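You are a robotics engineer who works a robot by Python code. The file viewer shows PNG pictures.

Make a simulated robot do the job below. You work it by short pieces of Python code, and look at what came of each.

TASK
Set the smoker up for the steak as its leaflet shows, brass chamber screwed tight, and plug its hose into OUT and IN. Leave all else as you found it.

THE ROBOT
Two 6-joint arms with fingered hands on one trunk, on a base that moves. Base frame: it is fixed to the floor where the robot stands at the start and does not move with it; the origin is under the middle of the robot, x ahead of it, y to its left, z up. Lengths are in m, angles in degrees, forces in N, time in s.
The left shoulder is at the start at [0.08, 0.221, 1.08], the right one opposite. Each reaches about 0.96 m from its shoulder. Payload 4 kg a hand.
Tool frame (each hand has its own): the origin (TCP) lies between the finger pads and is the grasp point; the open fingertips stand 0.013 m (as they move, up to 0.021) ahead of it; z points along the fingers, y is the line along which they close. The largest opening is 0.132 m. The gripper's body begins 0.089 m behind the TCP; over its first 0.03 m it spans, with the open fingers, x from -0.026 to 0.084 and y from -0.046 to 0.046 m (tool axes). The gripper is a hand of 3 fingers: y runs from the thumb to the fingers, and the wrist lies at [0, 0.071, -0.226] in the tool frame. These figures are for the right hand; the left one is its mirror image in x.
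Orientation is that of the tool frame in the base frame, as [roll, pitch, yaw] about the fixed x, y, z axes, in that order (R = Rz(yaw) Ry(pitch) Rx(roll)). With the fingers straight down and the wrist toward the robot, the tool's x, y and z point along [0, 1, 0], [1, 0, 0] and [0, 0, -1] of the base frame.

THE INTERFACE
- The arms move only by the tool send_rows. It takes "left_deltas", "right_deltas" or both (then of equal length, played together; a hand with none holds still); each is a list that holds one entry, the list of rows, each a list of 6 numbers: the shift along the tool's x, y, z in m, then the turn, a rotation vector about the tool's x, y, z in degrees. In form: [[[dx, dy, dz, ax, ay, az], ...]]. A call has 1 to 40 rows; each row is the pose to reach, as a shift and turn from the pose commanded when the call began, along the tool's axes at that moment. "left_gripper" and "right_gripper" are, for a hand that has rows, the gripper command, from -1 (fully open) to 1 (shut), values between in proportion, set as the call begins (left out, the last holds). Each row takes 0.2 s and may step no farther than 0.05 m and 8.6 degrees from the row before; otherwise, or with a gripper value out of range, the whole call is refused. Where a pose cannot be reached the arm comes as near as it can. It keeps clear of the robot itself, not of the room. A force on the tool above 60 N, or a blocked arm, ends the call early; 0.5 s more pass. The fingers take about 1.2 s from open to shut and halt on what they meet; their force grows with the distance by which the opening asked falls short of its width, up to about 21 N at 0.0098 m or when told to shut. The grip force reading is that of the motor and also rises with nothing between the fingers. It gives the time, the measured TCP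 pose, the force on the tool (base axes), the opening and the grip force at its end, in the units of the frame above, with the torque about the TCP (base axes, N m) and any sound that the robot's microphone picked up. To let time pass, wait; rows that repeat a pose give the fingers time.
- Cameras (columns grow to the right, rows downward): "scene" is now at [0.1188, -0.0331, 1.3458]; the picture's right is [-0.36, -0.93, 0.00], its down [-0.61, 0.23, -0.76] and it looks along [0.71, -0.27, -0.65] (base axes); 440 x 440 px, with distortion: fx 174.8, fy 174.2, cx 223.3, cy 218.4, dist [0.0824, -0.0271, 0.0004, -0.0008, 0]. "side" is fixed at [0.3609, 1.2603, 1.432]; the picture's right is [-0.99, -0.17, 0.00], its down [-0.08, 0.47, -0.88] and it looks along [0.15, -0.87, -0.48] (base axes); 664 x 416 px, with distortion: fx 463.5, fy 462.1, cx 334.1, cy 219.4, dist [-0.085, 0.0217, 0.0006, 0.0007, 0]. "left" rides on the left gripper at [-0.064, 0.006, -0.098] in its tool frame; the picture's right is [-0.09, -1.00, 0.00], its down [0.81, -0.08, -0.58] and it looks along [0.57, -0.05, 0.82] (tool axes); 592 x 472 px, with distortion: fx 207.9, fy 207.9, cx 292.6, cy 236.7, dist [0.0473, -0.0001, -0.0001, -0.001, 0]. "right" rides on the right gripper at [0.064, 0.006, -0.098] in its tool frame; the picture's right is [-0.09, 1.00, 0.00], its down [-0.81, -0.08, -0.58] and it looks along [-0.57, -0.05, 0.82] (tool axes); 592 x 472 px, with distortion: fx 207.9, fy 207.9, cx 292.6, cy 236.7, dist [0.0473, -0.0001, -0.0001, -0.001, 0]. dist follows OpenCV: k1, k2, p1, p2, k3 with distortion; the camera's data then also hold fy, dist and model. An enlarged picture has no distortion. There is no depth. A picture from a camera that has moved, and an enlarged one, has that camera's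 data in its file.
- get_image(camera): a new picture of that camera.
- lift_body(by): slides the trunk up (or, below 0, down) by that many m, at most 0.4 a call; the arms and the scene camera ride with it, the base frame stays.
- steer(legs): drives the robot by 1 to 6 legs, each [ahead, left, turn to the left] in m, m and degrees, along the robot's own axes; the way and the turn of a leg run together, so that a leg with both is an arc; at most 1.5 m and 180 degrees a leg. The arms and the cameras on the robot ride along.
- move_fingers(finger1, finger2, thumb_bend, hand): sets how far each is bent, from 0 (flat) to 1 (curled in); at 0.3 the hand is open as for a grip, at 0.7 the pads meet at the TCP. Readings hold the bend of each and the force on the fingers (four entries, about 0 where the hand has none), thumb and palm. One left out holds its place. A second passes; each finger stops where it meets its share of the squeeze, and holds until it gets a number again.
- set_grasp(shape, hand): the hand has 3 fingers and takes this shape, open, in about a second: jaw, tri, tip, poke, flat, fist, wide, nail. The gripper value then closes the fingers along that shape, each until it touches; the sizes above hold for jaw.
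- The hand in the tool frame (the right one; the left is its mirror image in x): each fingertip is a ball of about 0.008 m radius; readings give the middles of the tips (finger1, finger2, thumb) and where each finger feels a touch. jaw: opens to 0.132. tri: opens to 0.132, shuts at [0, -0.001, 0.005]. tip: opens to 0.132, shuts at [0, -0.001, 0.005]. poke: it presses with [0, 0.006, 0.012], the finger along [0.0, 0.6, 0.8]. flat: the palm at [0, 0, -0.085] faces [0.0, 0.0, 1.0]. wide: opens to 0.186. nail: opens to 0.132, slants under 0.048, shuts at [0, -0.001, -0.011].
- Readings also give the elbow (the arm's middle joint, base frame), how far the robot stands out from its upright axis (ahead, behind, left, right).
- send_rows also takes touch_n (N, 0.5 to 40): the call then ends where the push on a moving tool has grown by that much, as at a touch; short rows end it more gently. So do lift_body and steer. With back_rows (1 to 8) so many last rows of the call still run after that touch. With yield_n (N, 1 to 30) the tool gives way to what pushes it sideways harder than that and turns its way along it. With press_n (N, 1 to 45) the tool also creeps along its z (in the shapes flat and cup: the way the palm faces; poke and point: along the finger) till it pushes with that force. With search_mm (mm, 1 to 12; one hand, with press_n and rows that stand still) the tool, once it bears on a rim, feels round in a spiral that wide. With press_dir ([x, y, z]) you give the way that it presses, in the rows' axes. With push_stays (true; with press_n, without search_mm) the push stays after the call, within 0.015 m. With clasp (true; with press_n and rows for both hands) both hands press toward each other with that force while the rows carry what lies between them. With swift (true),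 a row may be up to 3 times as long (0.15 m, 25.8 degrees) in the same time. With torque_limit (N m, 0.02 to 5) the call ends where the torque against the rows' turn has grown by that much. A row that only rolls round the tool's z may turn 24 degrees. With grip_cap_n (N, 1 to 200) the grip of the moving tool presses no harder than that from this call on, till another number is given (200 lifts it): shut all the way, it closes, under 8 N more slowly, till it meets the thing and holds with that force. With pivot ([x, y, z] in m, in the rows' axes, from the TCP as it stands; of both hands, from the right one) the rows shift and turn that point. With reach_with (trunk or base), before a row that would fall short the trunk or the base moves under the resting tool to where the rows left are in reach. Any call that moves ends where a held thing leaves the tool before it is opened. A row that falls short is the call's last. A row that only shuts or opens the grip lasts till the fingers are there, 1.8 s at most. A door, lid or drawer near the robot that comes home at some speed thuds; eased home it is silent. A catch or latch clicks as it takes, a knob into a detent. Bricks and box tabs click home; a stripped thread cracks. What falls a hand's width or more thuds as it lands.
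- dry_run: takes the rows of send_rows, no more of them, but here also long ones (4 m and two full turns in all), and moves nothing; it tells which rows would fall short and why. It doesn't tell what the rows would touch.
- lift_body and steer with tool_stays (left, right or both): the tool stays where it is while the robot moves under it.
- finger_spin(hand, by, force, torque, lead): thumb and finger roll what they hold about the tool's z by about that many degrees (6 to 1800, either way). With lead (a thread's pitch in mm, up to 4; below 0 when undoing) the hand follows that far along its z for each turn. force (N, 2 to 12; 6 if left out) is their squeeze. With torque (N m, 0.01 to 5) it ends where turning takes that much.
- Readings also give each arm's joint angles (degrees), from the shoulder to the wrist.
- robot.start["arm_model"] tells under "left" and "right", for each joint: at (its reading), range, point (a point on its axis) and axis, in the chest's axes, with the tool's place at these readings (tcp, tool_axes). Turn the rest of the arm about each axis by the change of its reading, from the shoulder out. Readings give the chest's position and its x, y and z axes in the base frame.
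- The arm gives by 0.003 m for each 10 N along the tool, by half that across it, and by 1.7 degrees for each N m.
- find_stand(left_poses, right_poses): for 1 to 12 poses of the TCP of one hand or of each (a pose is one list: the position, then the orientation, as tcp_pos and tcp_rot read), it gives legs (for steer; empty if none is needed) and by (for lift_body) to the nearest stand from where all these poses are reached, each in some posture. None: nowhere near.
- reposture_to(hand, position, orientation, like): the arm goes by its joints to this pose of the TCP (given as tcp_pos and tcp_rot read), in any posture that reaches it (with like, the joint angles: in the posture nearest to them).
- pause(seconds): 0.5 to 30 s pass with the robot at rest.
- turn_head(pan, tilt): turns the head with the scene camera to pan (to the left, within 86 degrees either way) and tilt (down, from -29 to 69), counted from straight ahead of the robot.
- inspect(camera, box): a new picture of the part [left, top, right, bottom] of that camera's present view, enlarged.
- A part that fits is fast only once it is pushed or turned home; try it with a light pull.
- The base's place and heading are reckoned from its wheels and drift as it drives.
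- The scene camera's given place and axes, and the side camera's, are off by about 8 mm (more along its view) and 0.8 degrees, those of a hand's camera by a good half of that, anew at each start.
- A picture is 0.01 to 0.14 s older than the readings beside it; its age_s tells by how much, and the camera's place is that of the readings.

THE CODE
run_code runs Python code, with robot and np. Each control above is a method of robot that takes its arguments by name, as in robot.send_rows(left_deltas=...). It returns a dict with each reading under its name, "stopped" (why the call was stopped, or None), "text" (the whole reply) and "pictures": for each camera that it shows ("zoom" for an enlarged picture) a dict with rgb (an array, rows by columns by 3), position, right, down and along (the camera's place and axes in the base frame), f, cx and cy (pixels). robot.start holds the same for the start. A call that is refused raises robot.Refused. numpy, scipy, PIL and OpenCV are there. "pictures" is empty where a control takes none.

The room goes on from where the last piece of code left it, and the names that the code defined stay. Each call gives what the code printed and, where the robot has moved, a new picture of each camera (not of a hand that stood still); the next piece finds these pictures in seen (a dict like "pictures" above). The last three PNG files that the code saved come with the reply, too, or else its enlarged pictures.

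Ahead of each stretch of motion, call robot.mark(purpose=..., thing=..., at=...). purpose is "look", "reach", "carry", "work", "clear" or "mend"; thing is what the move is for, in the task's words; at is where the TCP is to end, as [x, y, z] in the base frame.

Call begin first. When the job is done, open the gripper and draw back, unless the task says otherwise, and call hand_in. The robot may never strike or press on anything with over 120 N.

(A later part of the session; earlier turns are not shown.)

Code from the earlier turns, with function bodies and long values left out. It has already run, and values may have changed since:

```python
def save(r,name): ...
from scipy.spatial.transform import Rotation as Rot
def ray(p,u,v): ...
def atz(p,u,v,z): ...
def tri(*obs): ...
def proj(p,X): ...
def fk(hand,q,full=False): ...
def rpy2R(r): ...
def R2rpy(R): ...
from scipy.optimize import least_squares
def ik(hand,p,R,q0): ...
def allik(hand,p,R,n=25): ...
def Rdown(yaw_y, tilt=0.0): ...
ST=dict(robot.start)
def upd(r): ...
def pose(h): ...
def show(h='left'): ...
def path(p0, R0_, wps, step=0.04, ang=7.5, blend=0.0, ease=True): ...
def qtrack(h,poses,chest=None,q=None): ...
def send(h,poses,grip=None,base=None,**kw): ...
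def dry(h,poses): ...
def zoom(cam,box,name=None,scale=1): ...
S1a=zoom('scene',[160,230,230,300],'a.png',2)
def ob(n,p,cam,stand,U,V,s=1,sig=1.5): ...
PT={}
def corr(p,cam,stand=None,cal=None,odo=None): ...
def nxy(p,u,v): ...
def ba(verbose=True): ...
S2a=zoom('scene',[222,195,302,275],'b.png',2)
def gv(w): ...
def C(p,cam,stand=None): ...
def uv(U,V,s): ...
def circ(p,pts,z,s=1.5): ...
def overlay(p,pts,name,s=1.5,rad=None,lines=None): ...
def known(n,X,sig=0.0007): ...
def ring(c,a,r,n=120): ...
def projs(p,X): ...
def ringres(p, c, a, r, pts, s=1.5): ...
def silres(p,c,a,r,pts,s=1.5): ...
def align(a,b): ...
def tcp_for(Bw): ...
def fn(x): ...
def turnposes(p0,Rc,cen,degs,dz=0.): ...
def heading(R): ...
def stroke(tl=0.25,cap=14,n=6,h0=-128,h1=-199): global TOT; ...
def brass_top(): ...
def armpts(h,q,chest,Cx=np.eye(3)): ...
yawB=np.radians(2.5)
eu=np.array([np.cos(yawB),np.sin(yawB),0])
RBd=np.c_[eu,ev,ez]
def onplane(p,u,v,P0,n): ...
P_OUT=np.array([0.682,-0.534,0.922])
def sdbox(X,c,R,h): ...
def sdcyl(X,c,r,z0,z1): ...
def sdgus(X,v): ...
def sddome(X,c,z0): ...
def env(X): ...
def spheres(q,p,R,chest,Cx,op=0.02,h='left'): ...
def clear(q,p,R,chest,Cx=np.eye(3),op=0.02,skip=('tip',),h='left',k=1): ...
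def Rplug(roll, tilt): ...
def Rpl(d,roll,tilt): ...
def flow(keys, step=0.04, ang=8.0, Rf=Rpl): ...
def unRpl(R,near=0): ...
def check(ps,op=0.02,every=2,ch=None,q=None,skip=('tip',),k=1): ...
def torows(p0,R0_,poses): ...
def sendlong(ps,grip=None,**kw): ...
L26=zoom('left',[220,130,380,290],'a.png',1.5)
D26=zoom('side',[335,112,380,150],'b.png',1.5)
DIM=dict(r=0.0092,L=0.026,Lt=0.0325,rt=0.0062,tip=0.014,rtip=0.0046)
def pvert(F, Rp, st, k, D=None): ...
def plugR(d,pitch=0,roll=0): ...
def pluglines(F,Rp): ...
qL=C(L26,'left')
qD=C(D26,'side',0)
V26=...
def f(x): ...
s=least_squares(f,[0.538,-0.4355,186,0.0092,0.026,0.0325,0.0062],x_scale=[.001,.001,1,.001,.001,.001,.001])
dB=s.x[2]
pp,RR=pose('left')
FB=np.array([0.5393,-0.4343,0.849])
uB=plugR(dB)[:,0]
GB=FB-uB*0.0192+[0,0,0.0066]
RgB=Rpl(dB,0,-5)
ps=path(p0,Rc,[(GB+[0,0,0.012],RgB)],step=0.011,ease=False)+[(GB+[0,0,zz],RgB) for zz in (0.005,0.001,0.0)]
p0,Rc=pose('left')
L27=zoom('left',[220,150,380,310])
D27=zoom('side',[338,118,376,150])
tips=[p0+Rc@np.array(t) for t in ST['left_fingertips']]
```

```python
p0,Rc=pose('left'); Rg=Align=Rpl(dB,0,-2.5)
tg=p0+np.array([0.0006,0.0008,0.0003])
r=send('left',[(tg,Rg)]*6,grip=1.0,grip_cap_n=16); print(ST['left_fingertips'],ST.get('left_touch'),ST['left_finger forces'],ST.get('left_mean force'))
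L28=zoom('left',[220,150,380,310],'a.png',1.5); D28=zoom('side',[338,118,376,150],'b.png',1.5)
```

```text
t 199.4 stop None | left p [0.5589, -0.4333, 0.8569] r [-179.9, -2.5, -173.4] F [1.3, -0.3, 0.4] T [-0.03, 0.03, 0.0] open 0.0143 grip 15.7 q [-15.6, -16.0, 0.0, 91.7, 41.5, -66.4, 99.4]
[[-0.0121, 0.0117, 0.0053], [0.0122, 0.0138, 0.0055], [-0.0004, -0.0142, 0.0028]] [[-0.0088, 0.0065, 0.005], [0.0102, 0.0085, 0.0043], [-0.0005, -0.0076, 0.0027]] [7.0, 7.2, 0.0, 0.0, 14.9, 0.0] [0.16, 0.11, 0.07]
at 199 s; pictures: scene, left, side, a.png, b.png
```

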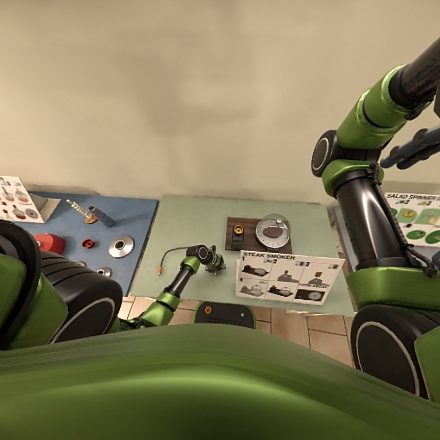

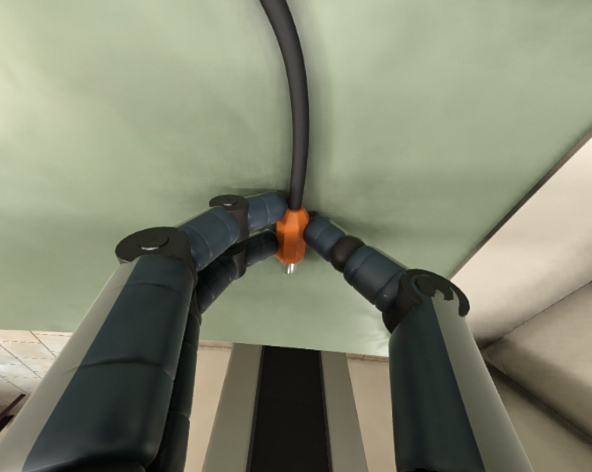

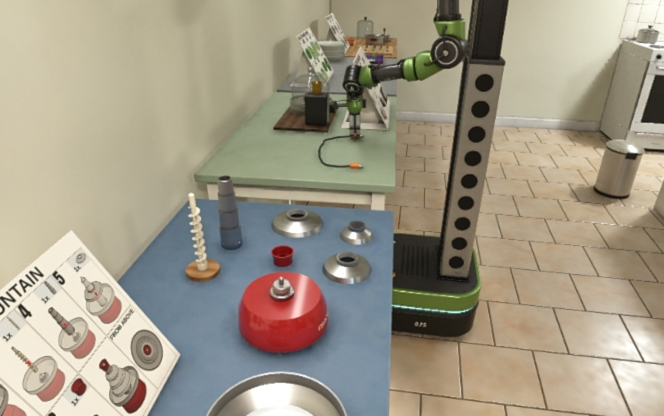

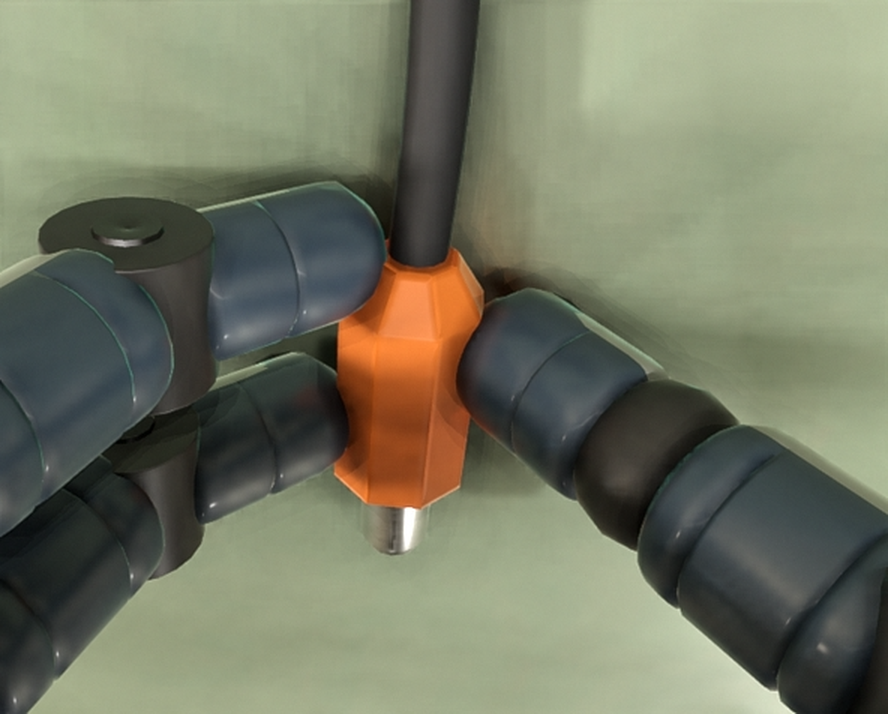

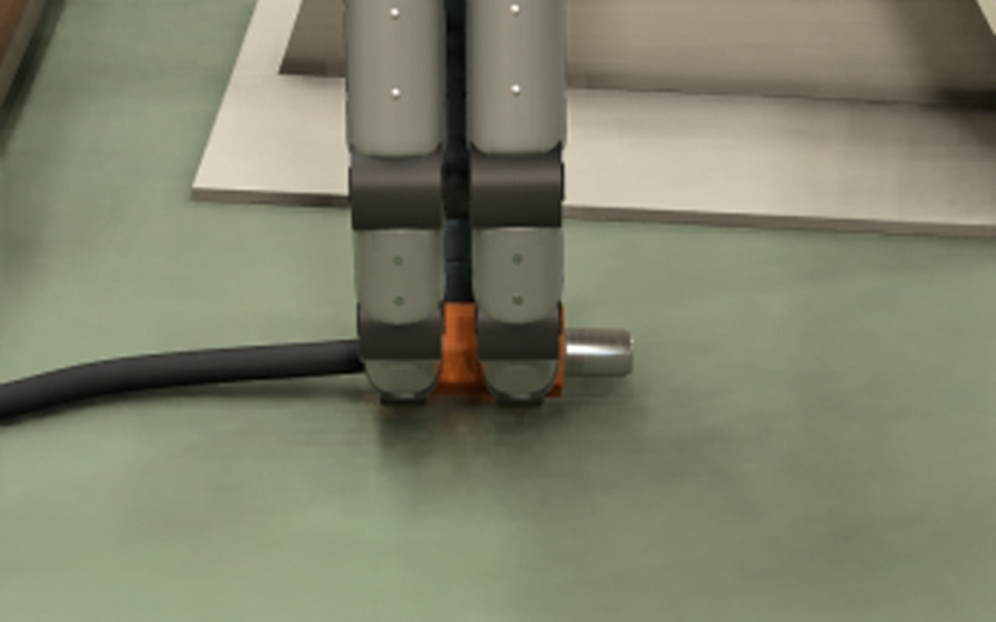

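```python
def fitplug(qL,V,pp,RR,x0=None,extra=None,s_=1.5):
    # pose in the tool frame: F (3), small turns (3)
    B0=np.diag([1.,-1,-1])
    def pose_(x): return pp+RR@x[:3], RR@B0@Rot.from_euler('xyz',x[3:6],degrees=True).as_matrix()
    def f(x):
        F,Rp=pose_(x); r=[projs(qL,[pvert(F,Rp,*k)])[0]-uv(*w,s_) for k,w in V.items()]
        if extra: r.append(extra(F,Rp))
        return np.concatenate(r)
    s=least_squares(f,[0.02,0,0.007,0,0,0] if x0 is None else x0,x_scale=[.001]*3+[1]*3); F,Rp=pose_(s.x)
    print('plug in tool',s.x[:3].round(4),s.x[3:].round(1),'res',np.abs(s.fun).max().round(1)); return s.x,F,Rp
pp,RR=pose('left')
V28={('f',-1):(367,505),('f',1):(421,508),('f',-2):(335,474),('f',2):(460,488),('r',-1):(375,337),('r',1):(437,340),('r',-2):(339,322),('t',-1):(398,276),('t',1):(429,277)}
xB,F,Rp=fitplug(C(L28,'left'),V28,pp,RR); print(F.round(4),Rp[:,0].round(3))
ft=RR.T@(F-pp); ut=RR.T@Rp[:,0]
def plugpose(Fw,roll,ut,ft,dirv=None):
    dirv=eu if dirv is None else dirv
    R=Rpl(np.degrees(yawB),roll,0); R=align(R@ut,dirv)@R
    return np.array(Fw)-R@ft,R
pre,Rpre=plugpose(P_OUT-eu*0.028,40,ut,ft); aP=unRpl(Rpre,2); print(pre.round(4),aP)
a0=unRpl(RR,186)
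ps=flow([[*pp,*a0],[pp[0]+0.002,pp[1]+0.004,0.90,a0[0]-8,8,a0[2]],[0.59,-0.405,0.935,120,38,aP[2]],[0.605,-0.425,0.945,55,44,aP[2]],[0.615,-0.485,0.935,12,41,aP[2]],[*pre,*aP]],ang=7.5,step=0.03)
print(len(ps)); q=check(ps,op=0.016,every=3); rr=dry('left',ps)
fin,Rf_=plugpose(P_OUT,40,ut,ft); check([(fin,Rf_)],q=q,op=0.016,k=3)
```

```text
plug in tool [0.0223 0.0004 0.0107] [1.3 1.6 1.5] res 5.2
[ 0.5363 -0.4355  0.8472] [-0.99  -0.142  0.016]
[ 0.6312 -0.5289  0.9291] [ 0.48009645 39.96128223 -2.8656272 ]
28
0 [ 0.559 -0.432  0.872] [-17 -16  95  38 -69 102] 0.0 [(0.024, 'table', 'finger')]
3 [ 0.565 -0.423  0.913] [-26 -13 101  24 -84 103] 0.0 [(0.041, 'leaf', 'palm')]
6 [ 0.576 -0.413  0.926] [-33 -12 102  12 -91  94] 0.0 [(0.036, 'leaf', 'palm')]
9 [ 0.587 -0.406  0.933] [-38 -15 104   3 -92  78] 0.0 [(0.038, 'leaf', 'cam')]
12 [ 0.594 -0.406  0.938] [-37 -20 107  -1 -89  56] 0.0 [(0.034, 'leaf', 'cam')]
15 [ 0.599 -0.412  0.943] [-33 -24 110  -3 -85  30] 0.0 [(0.05, 'leaf', 'cam')]
18 [ 0.603 -0.421  0.945] [-25 -25 111  -2 -82   0] 0.0 [(0.077, 'leaf', 'cam')]
21 [ 0.608 -0.438  0.943] [-19 -23 109   0 -82 -29] 0.0 [(0.073, 'smoker', 'finger')]
24 [ 0.613 -0.473  0.937] [-20 -16 104   0 -85 -50] 0.0 [(0.045, 'smoker', 'finger')]
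27 [ 0.631 -0.529  0.929] [-26  -6  94  -1 -86 -62] 0.0 [(0.026, 'smoker', 'finger')]
worst (0.024, 'table', 'finger')
every row is in reach
left fingertips at the last pose, as now bent (base frame): [[0.62, -0.541, 0.931], [0.644, -0.541, 0.933], [0.632, -0.519, 0.917]]
0 [ 0.659 -0.528  0.929] [-23  -2  90  -1 -86 -64] 0.0 [(-0.002, 'smoker', 'finger'), (0.021, 'brass', 'finger'), (0.063, 'table', 'finger')]
worst (-0.002, 'smoker', 'finger')
at 199 s; pictures: scene, side
```

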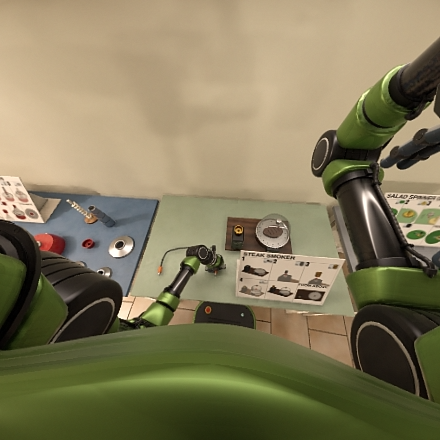

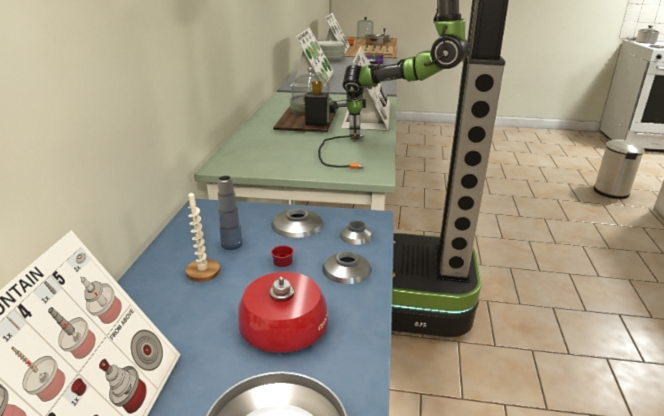

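```python
robot.mark(purpose='carry',thing='hose plug to OUT',at=[float(x) for x in fin])
r=sendlong(ps,grip=1.0,grip_cap_n=20); print(ST['left_fingertips'],ST['left_finger forces'])
L29=zoom('left',[220,180,380,340],'a.png',1.5); D29=zoom('side',[315,90,360,130],'b.png',1.5); D29b=zoom('side',[290,80,400,185],'c.png',1.5)
```

```text
t 205.8 stop None | left p [0.6294, -0.5278, 0.9266] r [140.1, -2.3, 2.5] F [-0.2, 0.8, 0.0] T [0.05, 0.03, 0.0] open 0.0143 grip 20.3 q [-25.7, -6.6, 0.0, 94.3, -1.2, -85.6, -61.2]
[[-0.0121, 0.0117, 0.0053], [0.0122, 0.0138, 0.0055], [0.0005, -0.0134, 0.0024]] [8.7, 8.3, 0.0, 0.0, 17.7, 0.0]
at 206 s; pictures: scene, left, side, a.png, b.png, c.png
```

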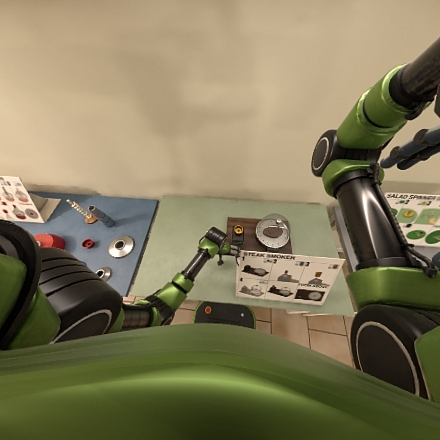

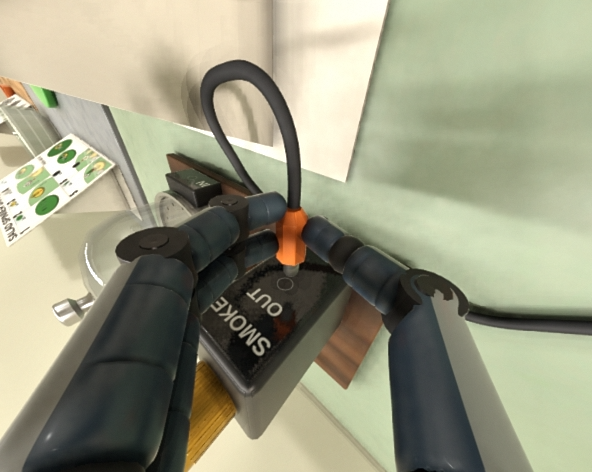

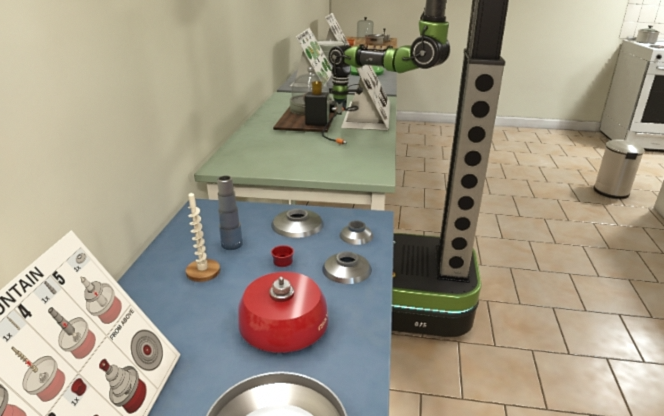

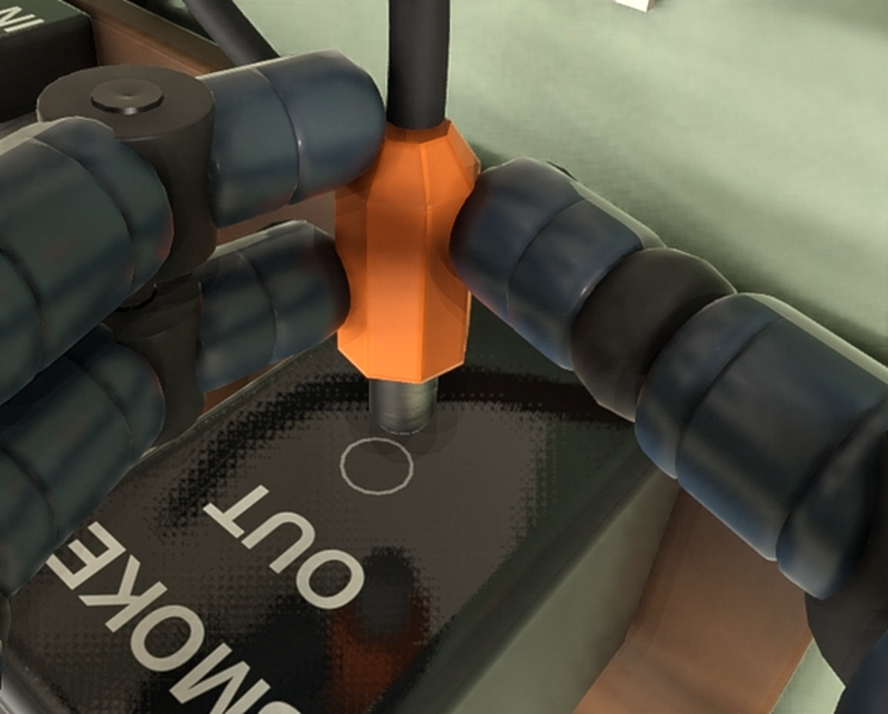

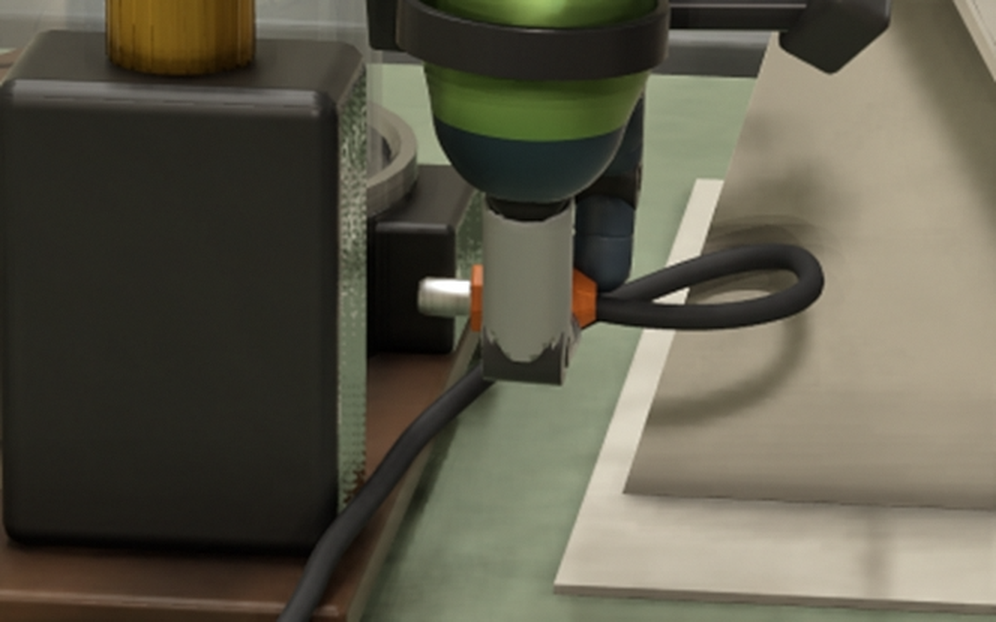

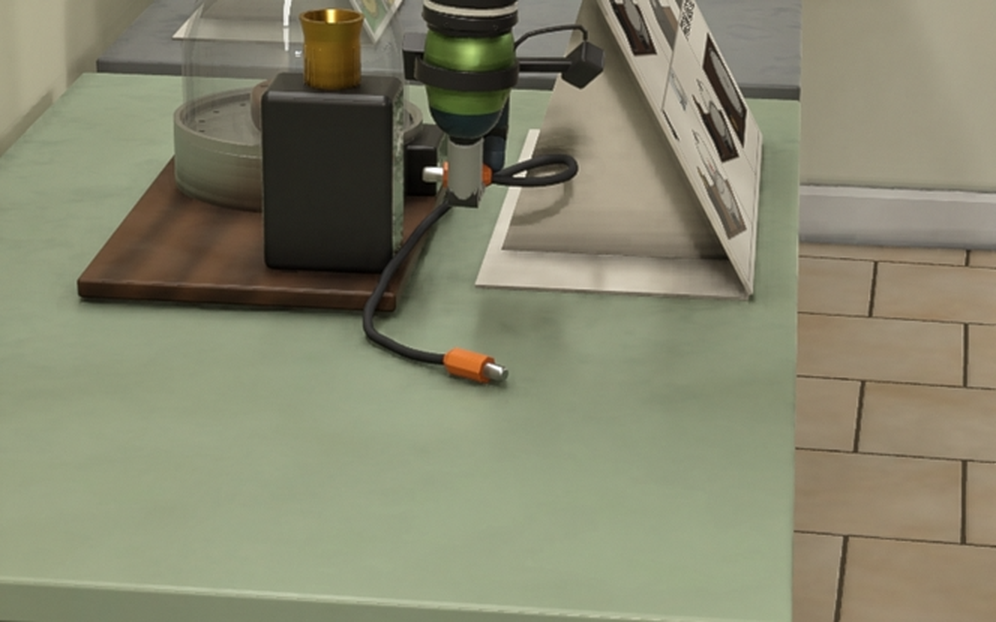

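```python
pp,RR=pose('left'); qL=C(L29,'left'); qD=C(D29,'side',0); L29f=seen['left']
faceO=PT['neck']-eu*0.045
PO=onplane(qL,*uv(377,466,1.5),faceO,eu); print('port by hand cam',PO.round(4), 'ring r',np.linalg.norm(onplane(qL,*uv(413,467,1.5),faceO,eu)-PO))
print('tri with scene',tri((qL,*uv(377,466,1.5)),(C(S2a,'scene'),*uv(186,470,2)),(C(S1a,'scene',1),*uv(273,508,2))))
V29={('f',-1):(365,378),('f',1):(419,383),('f',-2):(337,345),('f',2):(463,364),('r',-1):(368,204),('r',1):(429,207),('t',-1):(389,141),('t',1):(418,143)}
def ex(F,Rp): return np.r_[projs(qD,[F+Rp[:,0]*0.014])[0]-uv(420,297,1.5),projs(qD,[F-Rp[:,0]*DIM['Lt']])[0]-uv(597,303,1.5)]
xB,F,Rp=fitplug(qL,V29,pp,RR); print('hand only',F.round(4),Rp[:,0].round(3))
xB,F,Rp=fitplug(qL,V29,pp,RR,extra=ex); print('with side',F.round(4),Rp[:,0].round(3),ex(F,Rp).round(1))
T=F+Rp[:,0]*0.014; print('tip-port in u,v,z',((T-PO)@RBd).round(4),'axis in u,v,z',(Rp[:,0]@RBd).round(3))
overlay(qL,[PO],'a.png',1.5,lines=pluglines(F,Rp)+[ring(PO,eu,0.006),[F,F+Rp[:,0]*0.035]])
sm=[np.r_[PT['neck'][:2],0]+RBd@np.array(v) for v in [(-.045,.029,.858),(-.045,.029,.978),(-.045,-.029,.978),(-.045,-.029,.858),(-.045,.029,.858)]]
overlay(qD,[PO],'b.png',1.5,lines=pluglines(F,Rp)+[ring(PO,eu,0.006),sm])
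D29z=zoom('side',[322,100,342,116],'c.png',1.5)
```

```text
port by hand cam [ 0.6823 -0.5345  0.9208] ring r 0.005749128998915341
tri with scene (array([ 0.6822, -0.5343,  0.921 ]), [0.0001, 0.0006, 0.0007])
plug in tool [0.0215 0.0002 0.0068] [8.4 0.4 3.3] res 2.7
hand only [ 0.6513 -0.5314  0.9224] [ 0.997  0.083 -0.002]
plug in tool [0.0208 0.0003 0.0061] [8.1 1.  3.2] res 2.9
with side [ 0.6505 -0.531   0.923 ] [ 0.997  0.076 -0.009] [-1.   1.3  1.3  0.3]
tip-port in u,v,z [-0.0176  0.0053  0.0021] axis in u,v,z [ 0.999  0.032 -0.009]
at 206 s; pictures: a.png, b.png, c.png
```

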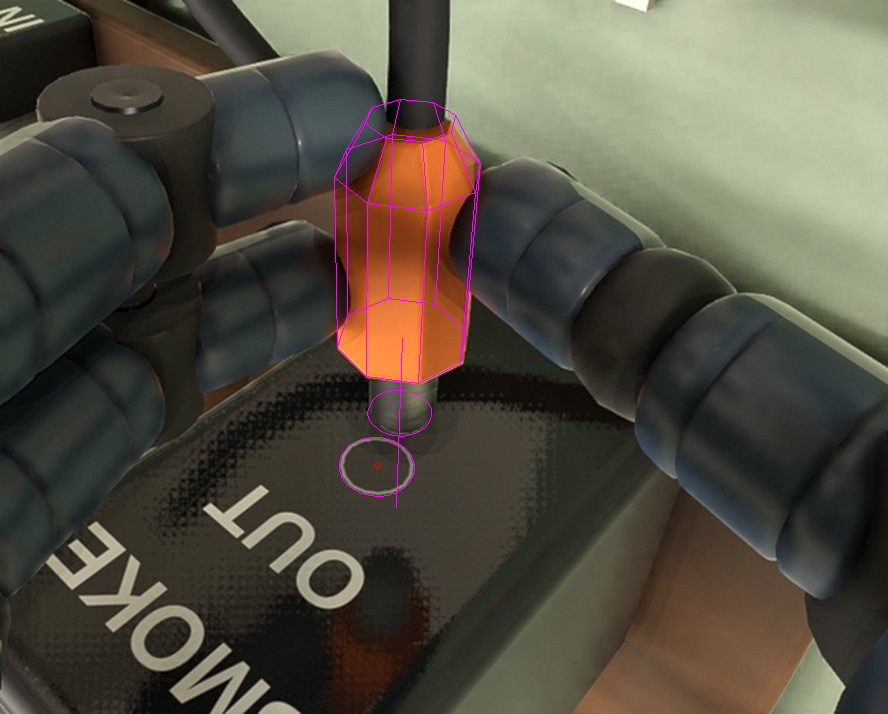

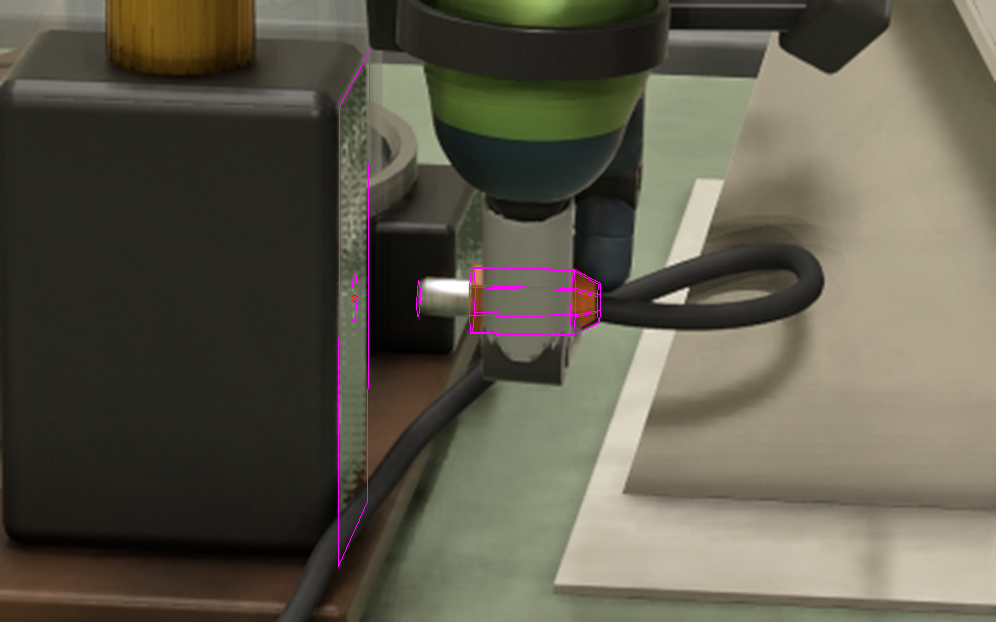

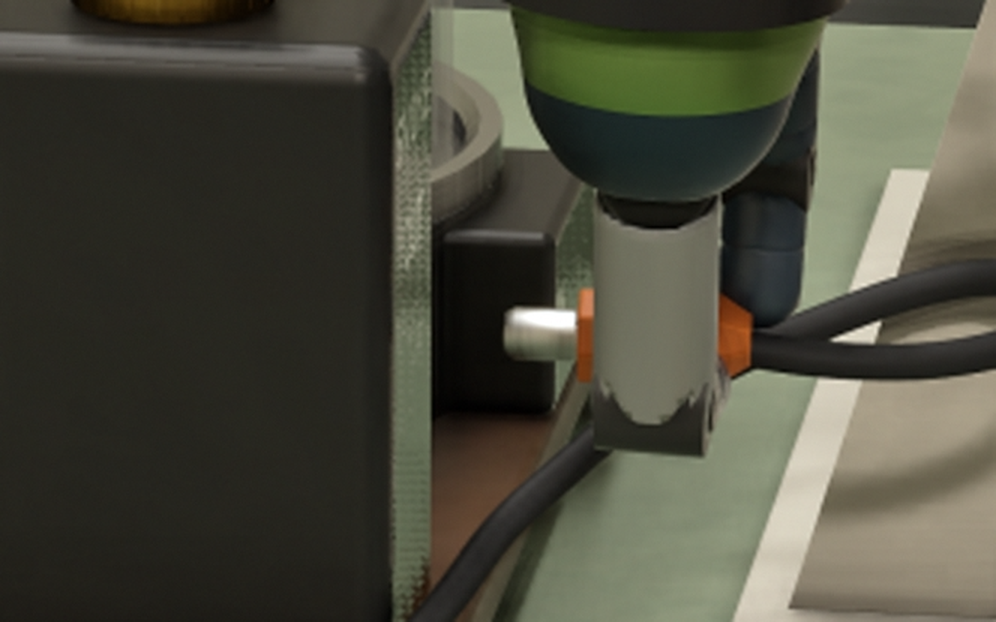

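```python
p0,Rc=pose('left'); ft=Rc.T@(F-p0); ut=Rc.T@Rp[:,0]; tt=ft+ut*0.014+np.array([0,-0.0003,0]); PO=np.array([0.6823,-0.5344,0.9209])
Rn=align(Rc@ut,eu)@Rc
ps=path(p0,Rc,[(PO-eu*0.012-Rn@tt,Rn),(PO-eu*0.004-Rn@tt,Rn)],step=0.005,ang=2,ease=False)
r=send('left',ps)
p1,R1_=pose('left'); print('tip-port',((p1+R1_@tt-PO)@RBd).round(4),'axis',((R1_@ut)@RBd).round(3))
L30=zoom('left',[250,225,335,305]); D30=zoom('side',[322,100,342,116]); qL=C(L30,'left')
F1=p1+R1_@ft; Rp1=R1_@Rc.T@Rp
overlay(qL,[PO],'a.png',1.5,lines=pluglines(F1,Rp1)[-1:]+[ring(PO,eu,0.0058)]); overlay(C(D30,'side',0),[PO],'b.png',1.5,lines=pluglines(F1,Rp1)[-1:]+[ring(PO,eu,0.0058)])
```

```text
t 207.1 stop None | left p [0.6456, -0.5312, 0.9254] r [140.2, -2.8, 1.0] F [-0.9, 0.4, 0.1] T [0.03, -0.01, 0.04] open 0.0143 grip 20.0 q [-25.0, -4.2, 0.0, 91.6, -1.4, -84.9, -63.5]
tip-port [-0.0016  0.0004  0.0009] axis [ 1.     0.006 -0.001]
at 207 s; pictures: scene, left, side, a.png, b.png
```

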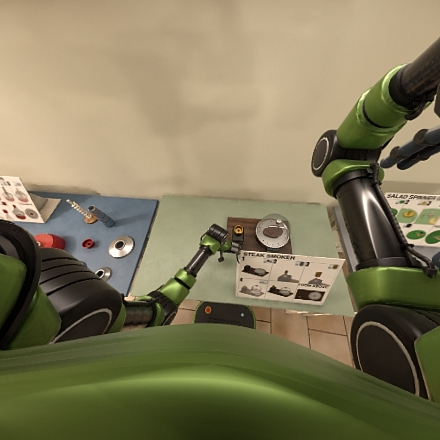

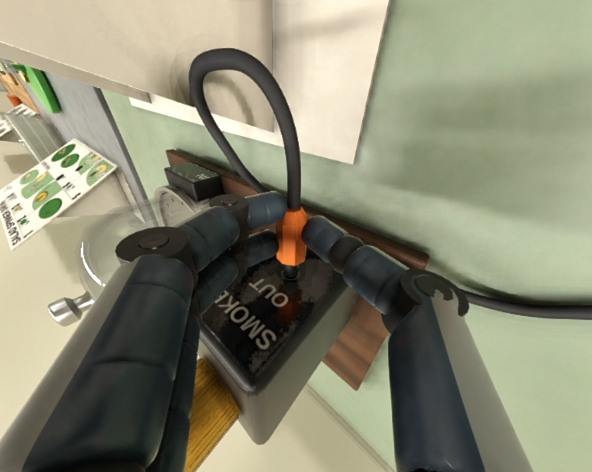

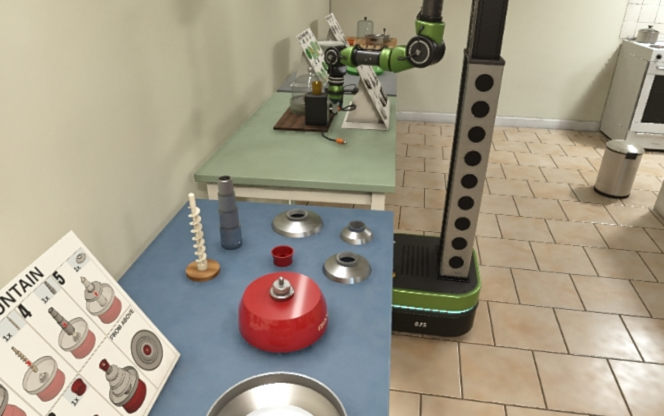

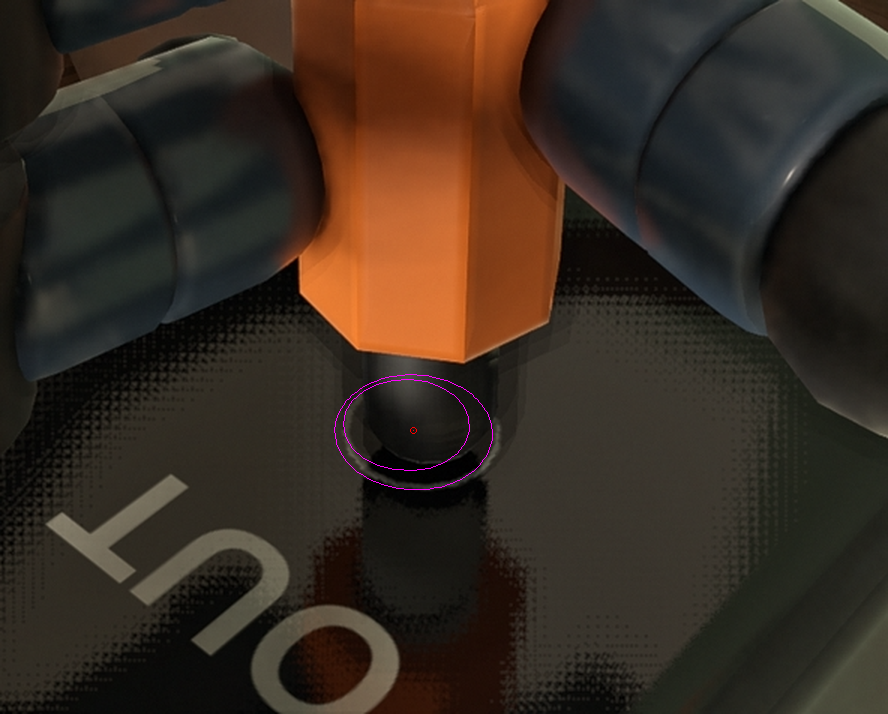

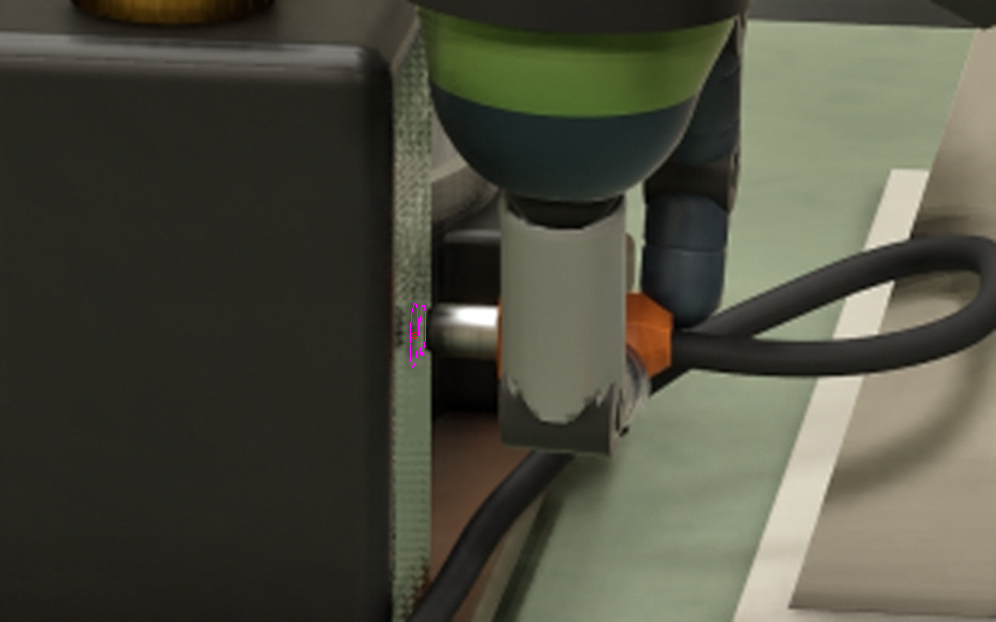

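```python
robot.mark(purpose='work',thing='hose plug into OUT',at=[0.661,-0.531,0.925])
p0,Rc=pose('left'); d=np.array([0,-0.0005,-0.0003])
ps=[(p0+d+eu*x,Rc) for x in np.arange(0.002,0.0205,0.002)]
r=send('left',ps,touch_n=6); print([l for l in r['text'].split('\n') if 'sound' in l or 'heard' in l or 'click' in l])
p1,R1_=pose('left'); print('tip-port',((p1+R1_@tt-PO)@RBd).round(4),ST['left_finger forces'])
L31=zoom('left',[250,225,335,305],'a.png',1.5); D31=zoom('side',[322,100,342,116],'b.png',1.5)
```

```text
t 209.5 stop stopped in row 8 (left hand): the force on the tool changed by as much as was asked; the commanded pose now lies on the row's line, as far along as the tool got | left p [0.6566, -0.5325, 0.9255] r [140.0, -2.8, 1.0] F [-1.6, -1.0, 0.7] T [0.0, 0.0, -0.06] open 0.0142 grip 20.4 q [-24.2, -2.6, 0.0, 89.9, -1.3, -84.7, -64.4]
[]
tip-port [ 0.0093 -0.0014  0.001 ] [9.5, 7.9, 0.1, 0.0, 16.3, 0.1]
at 210 s; pictures: scene, left, side, a.png, b.png
```

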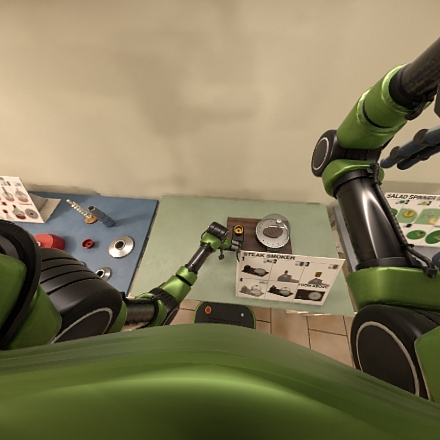

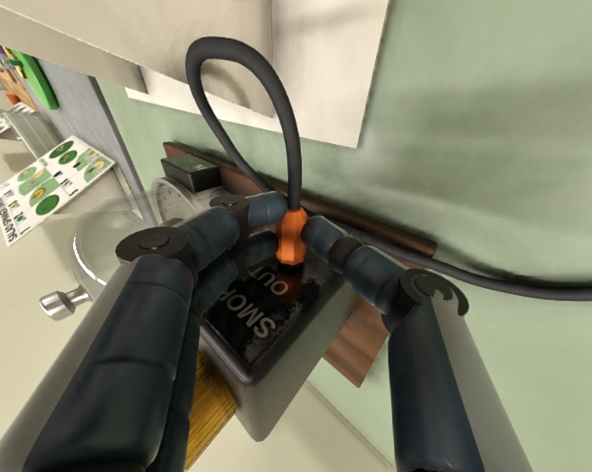

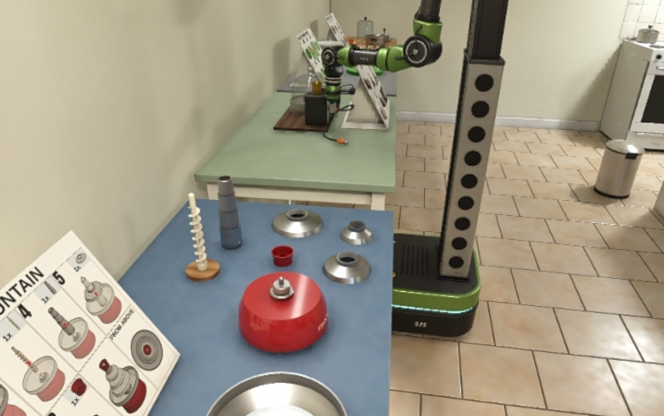

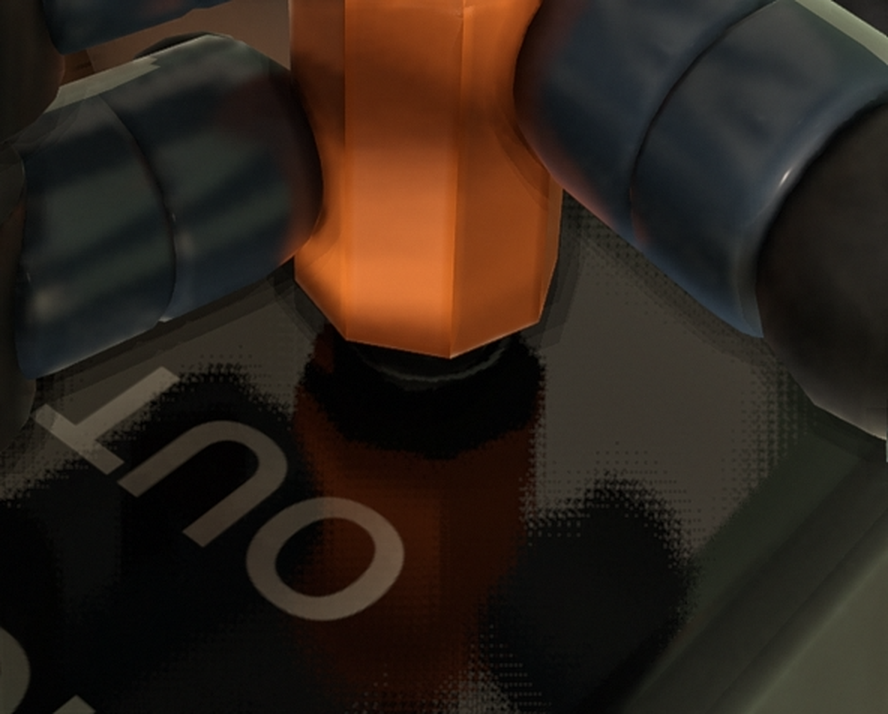

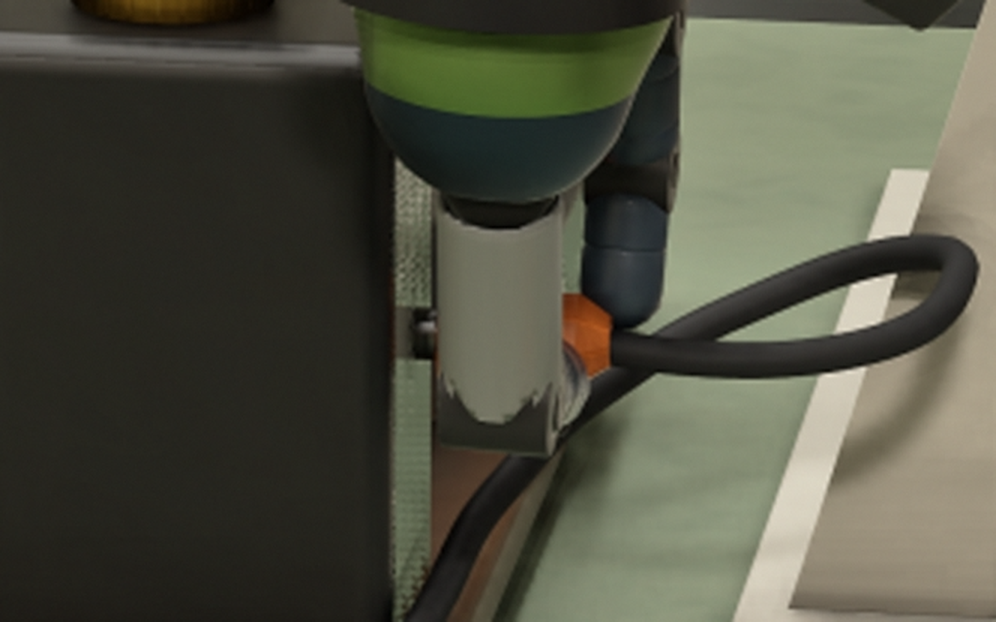

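```python
p0,Rc=pose('left')
ps=[(p0+eu*x,Rc) for x in np.arange(0.001,0.0095,0.001)]
r=send('left',ps,touch_n=18,grip_cap_n=200); print([l for l in r['text'].split('\n') if 'sound' in l or 'heard' in l or 'click' in l]); print([k for k in r.keys() if not k.startswith(('left','right'))])
p1,R1_=pose('left'); print('tip-port',((p1+R1_@tt-PO)@RBd).round(4),ST['left_finger forces'],ST.get('left_touch'))
L32=zoom('left',[250,225,335,305],'a.png',1.5); D32=zoom('side',[322,100,342,116],'b.png',1.5)
```

```text
t 212.2 stop None | left p [0.661, -0.5305, 0.9259] r [140.1, -2.6, 0.6] F [-9.8, -1.7, 1.5] T [-0.05, 0.0, -0.07] open 0.0141 grip 21.2 q [-23.7, -1.6, 0.0, 88.8, -1.2, -84.9, -65.2]
['heard: snap']
['stopped', 'text', 't', 'trunk travel left (down, up)', 'robot x, y, heading', 'stands out', 'chest position', 'chest axes', 'head pan, tilt', 'heard', 'pictures']
tip-port [0.0138 0.0002 0.0013] [10.2, 8.3, 0.0, 0.0, 17.4, 0.2] [[-0.0099, 0.0085, 0.006], [0.0112, 0.0088, 0.0073], [0.0003, -0.0071, 0.0041]]
at 212 s; pictures: scene, left, side, a.png, b.png
```

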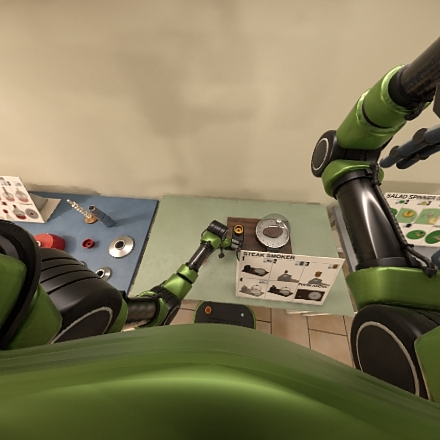

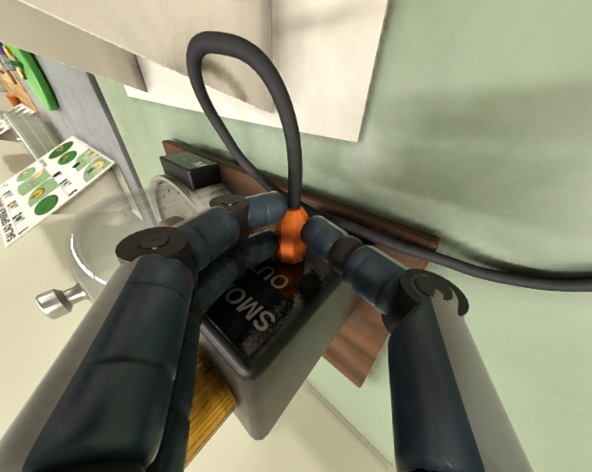

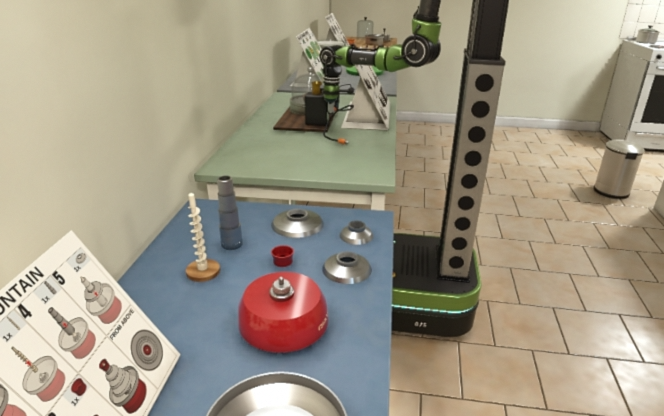

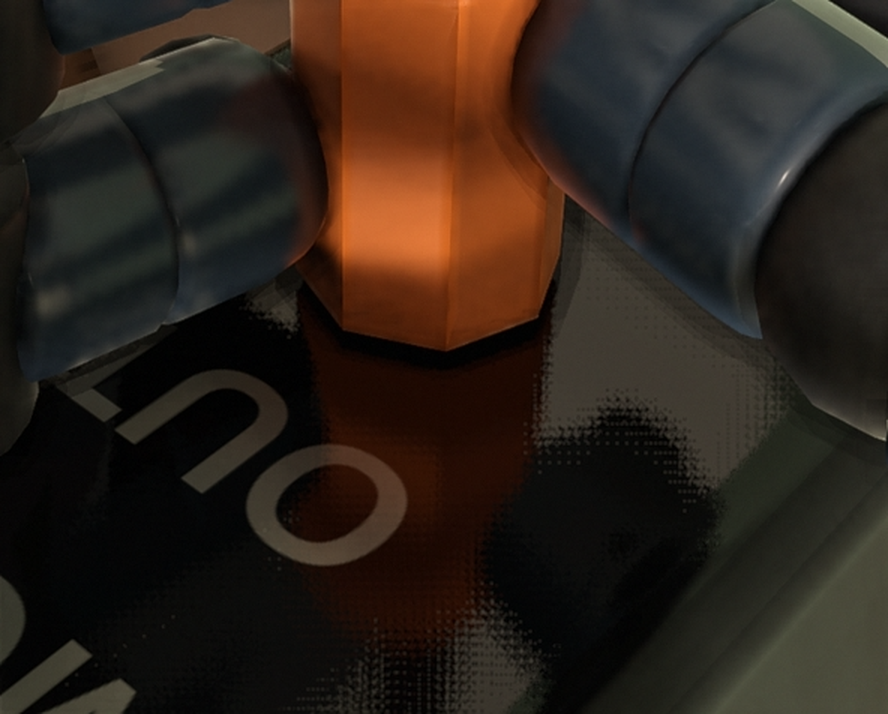

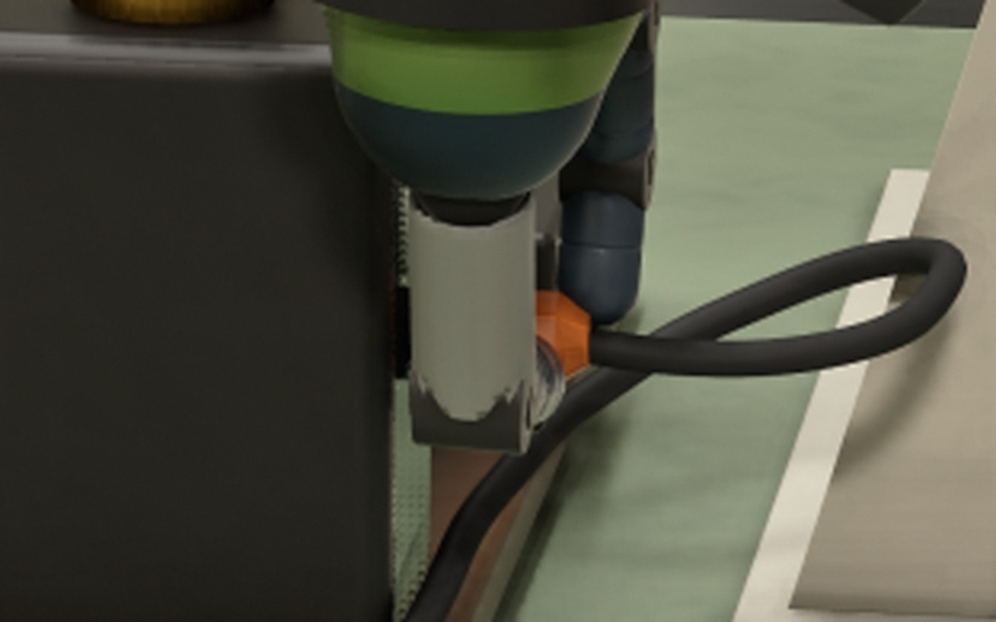

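```python
p0,Rc=pose('left')
ps=[(p0-eu*x,Rc) for x in (0.002,0.004,0.0052,0.0052,0.0052)]
r=send('left',ps); print(r.get('heard'),r.get('left_mean force'))
p1,R1_=pose('left'); print('tip-port',((p1+R1_@tt-PO)@RBd).round(4))
L33=zoom('left',[250,225,335,305],'a.png',1.5)
```

```text
t 213.3 stop None | left p [0.6609, -0.5316, 0.9249] r [140.0, -2.8, 1.0] F [0.4, 0.6, -0.6] T [-0.02, 0.01, -0.01] open 0.0142 grip 21.3 q [-24.0, -2.2, 0.0, 89.6, -1.3, -84.7, -64.5]
None [-0.23, 0.8, -0.5]
tip-port [ 0.0137 -0.0007  0.0004]
at 213 s; pictures: scene, side, a.png
```

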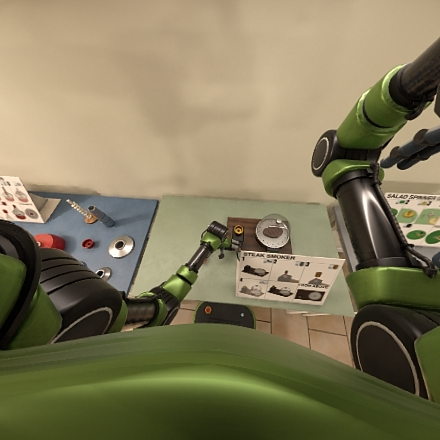

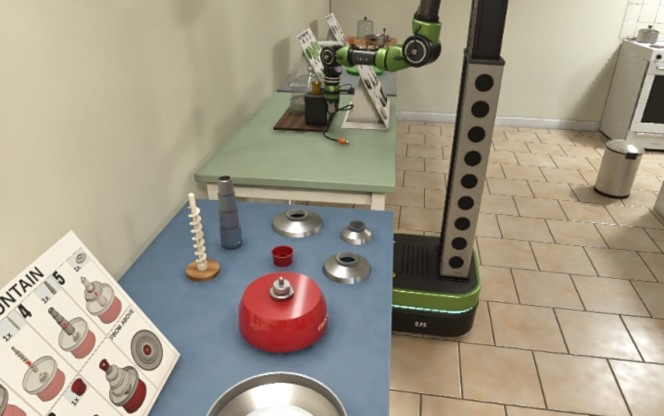

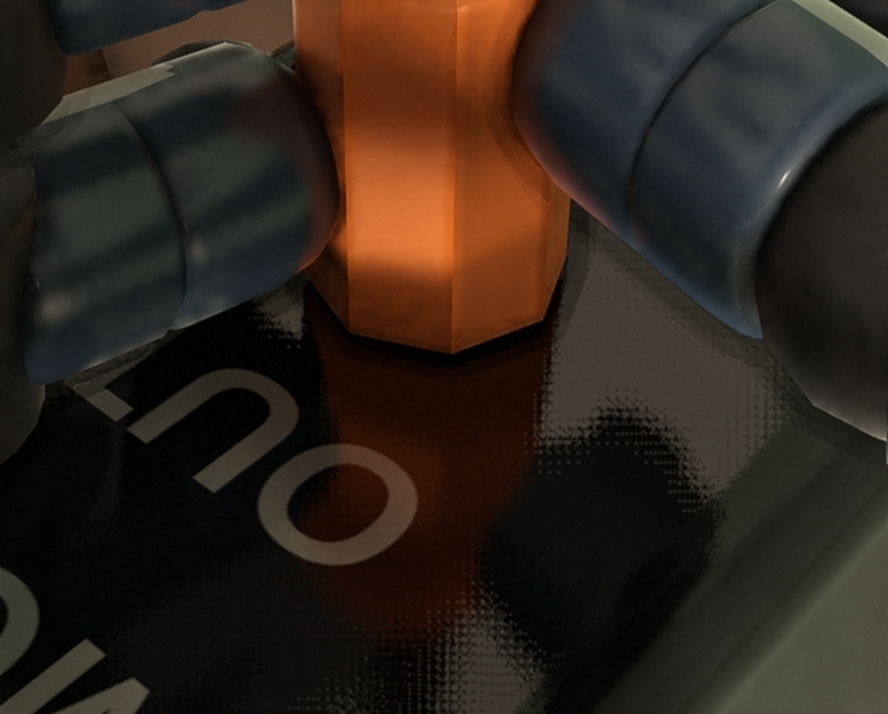

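```python
p0,Rc=pose('left')
r=send('left',[(p0-eu*0.0017,Rc)]*3); print(r.get('heard'),r.get('left_mean force'))
p1,R1_=pose('left'); print('tip-port',((p1+R1_@tt-PO)@RBd).round(4))
L34=zoom('left',[150,130,240,200],'a.png',1.5); D34=zoom('side',[315,100,365,150],'b.png',1.5); L34b=zoom('left',[250,225,335,305],'c.png',1.5)
```

```text
t 214.0 stop None | left p [0.6606, -0.5315, 0.9247] r [140.0, -3.0, 1.1] F [4.0, 0.2, 0.5] T [0.0, -0.07, 0.0] open 0.0142 grip 21.0 q [-24.0, -2.4, 0.0, 89.8, -1.3, -84.6, -64.5]
None [3.7, 0.03, -0.08]
tip-port [ 0.0134 -0.0005  0.0003]
at 214 s; pictures: scene, side, a.png, b.png, c.png
```

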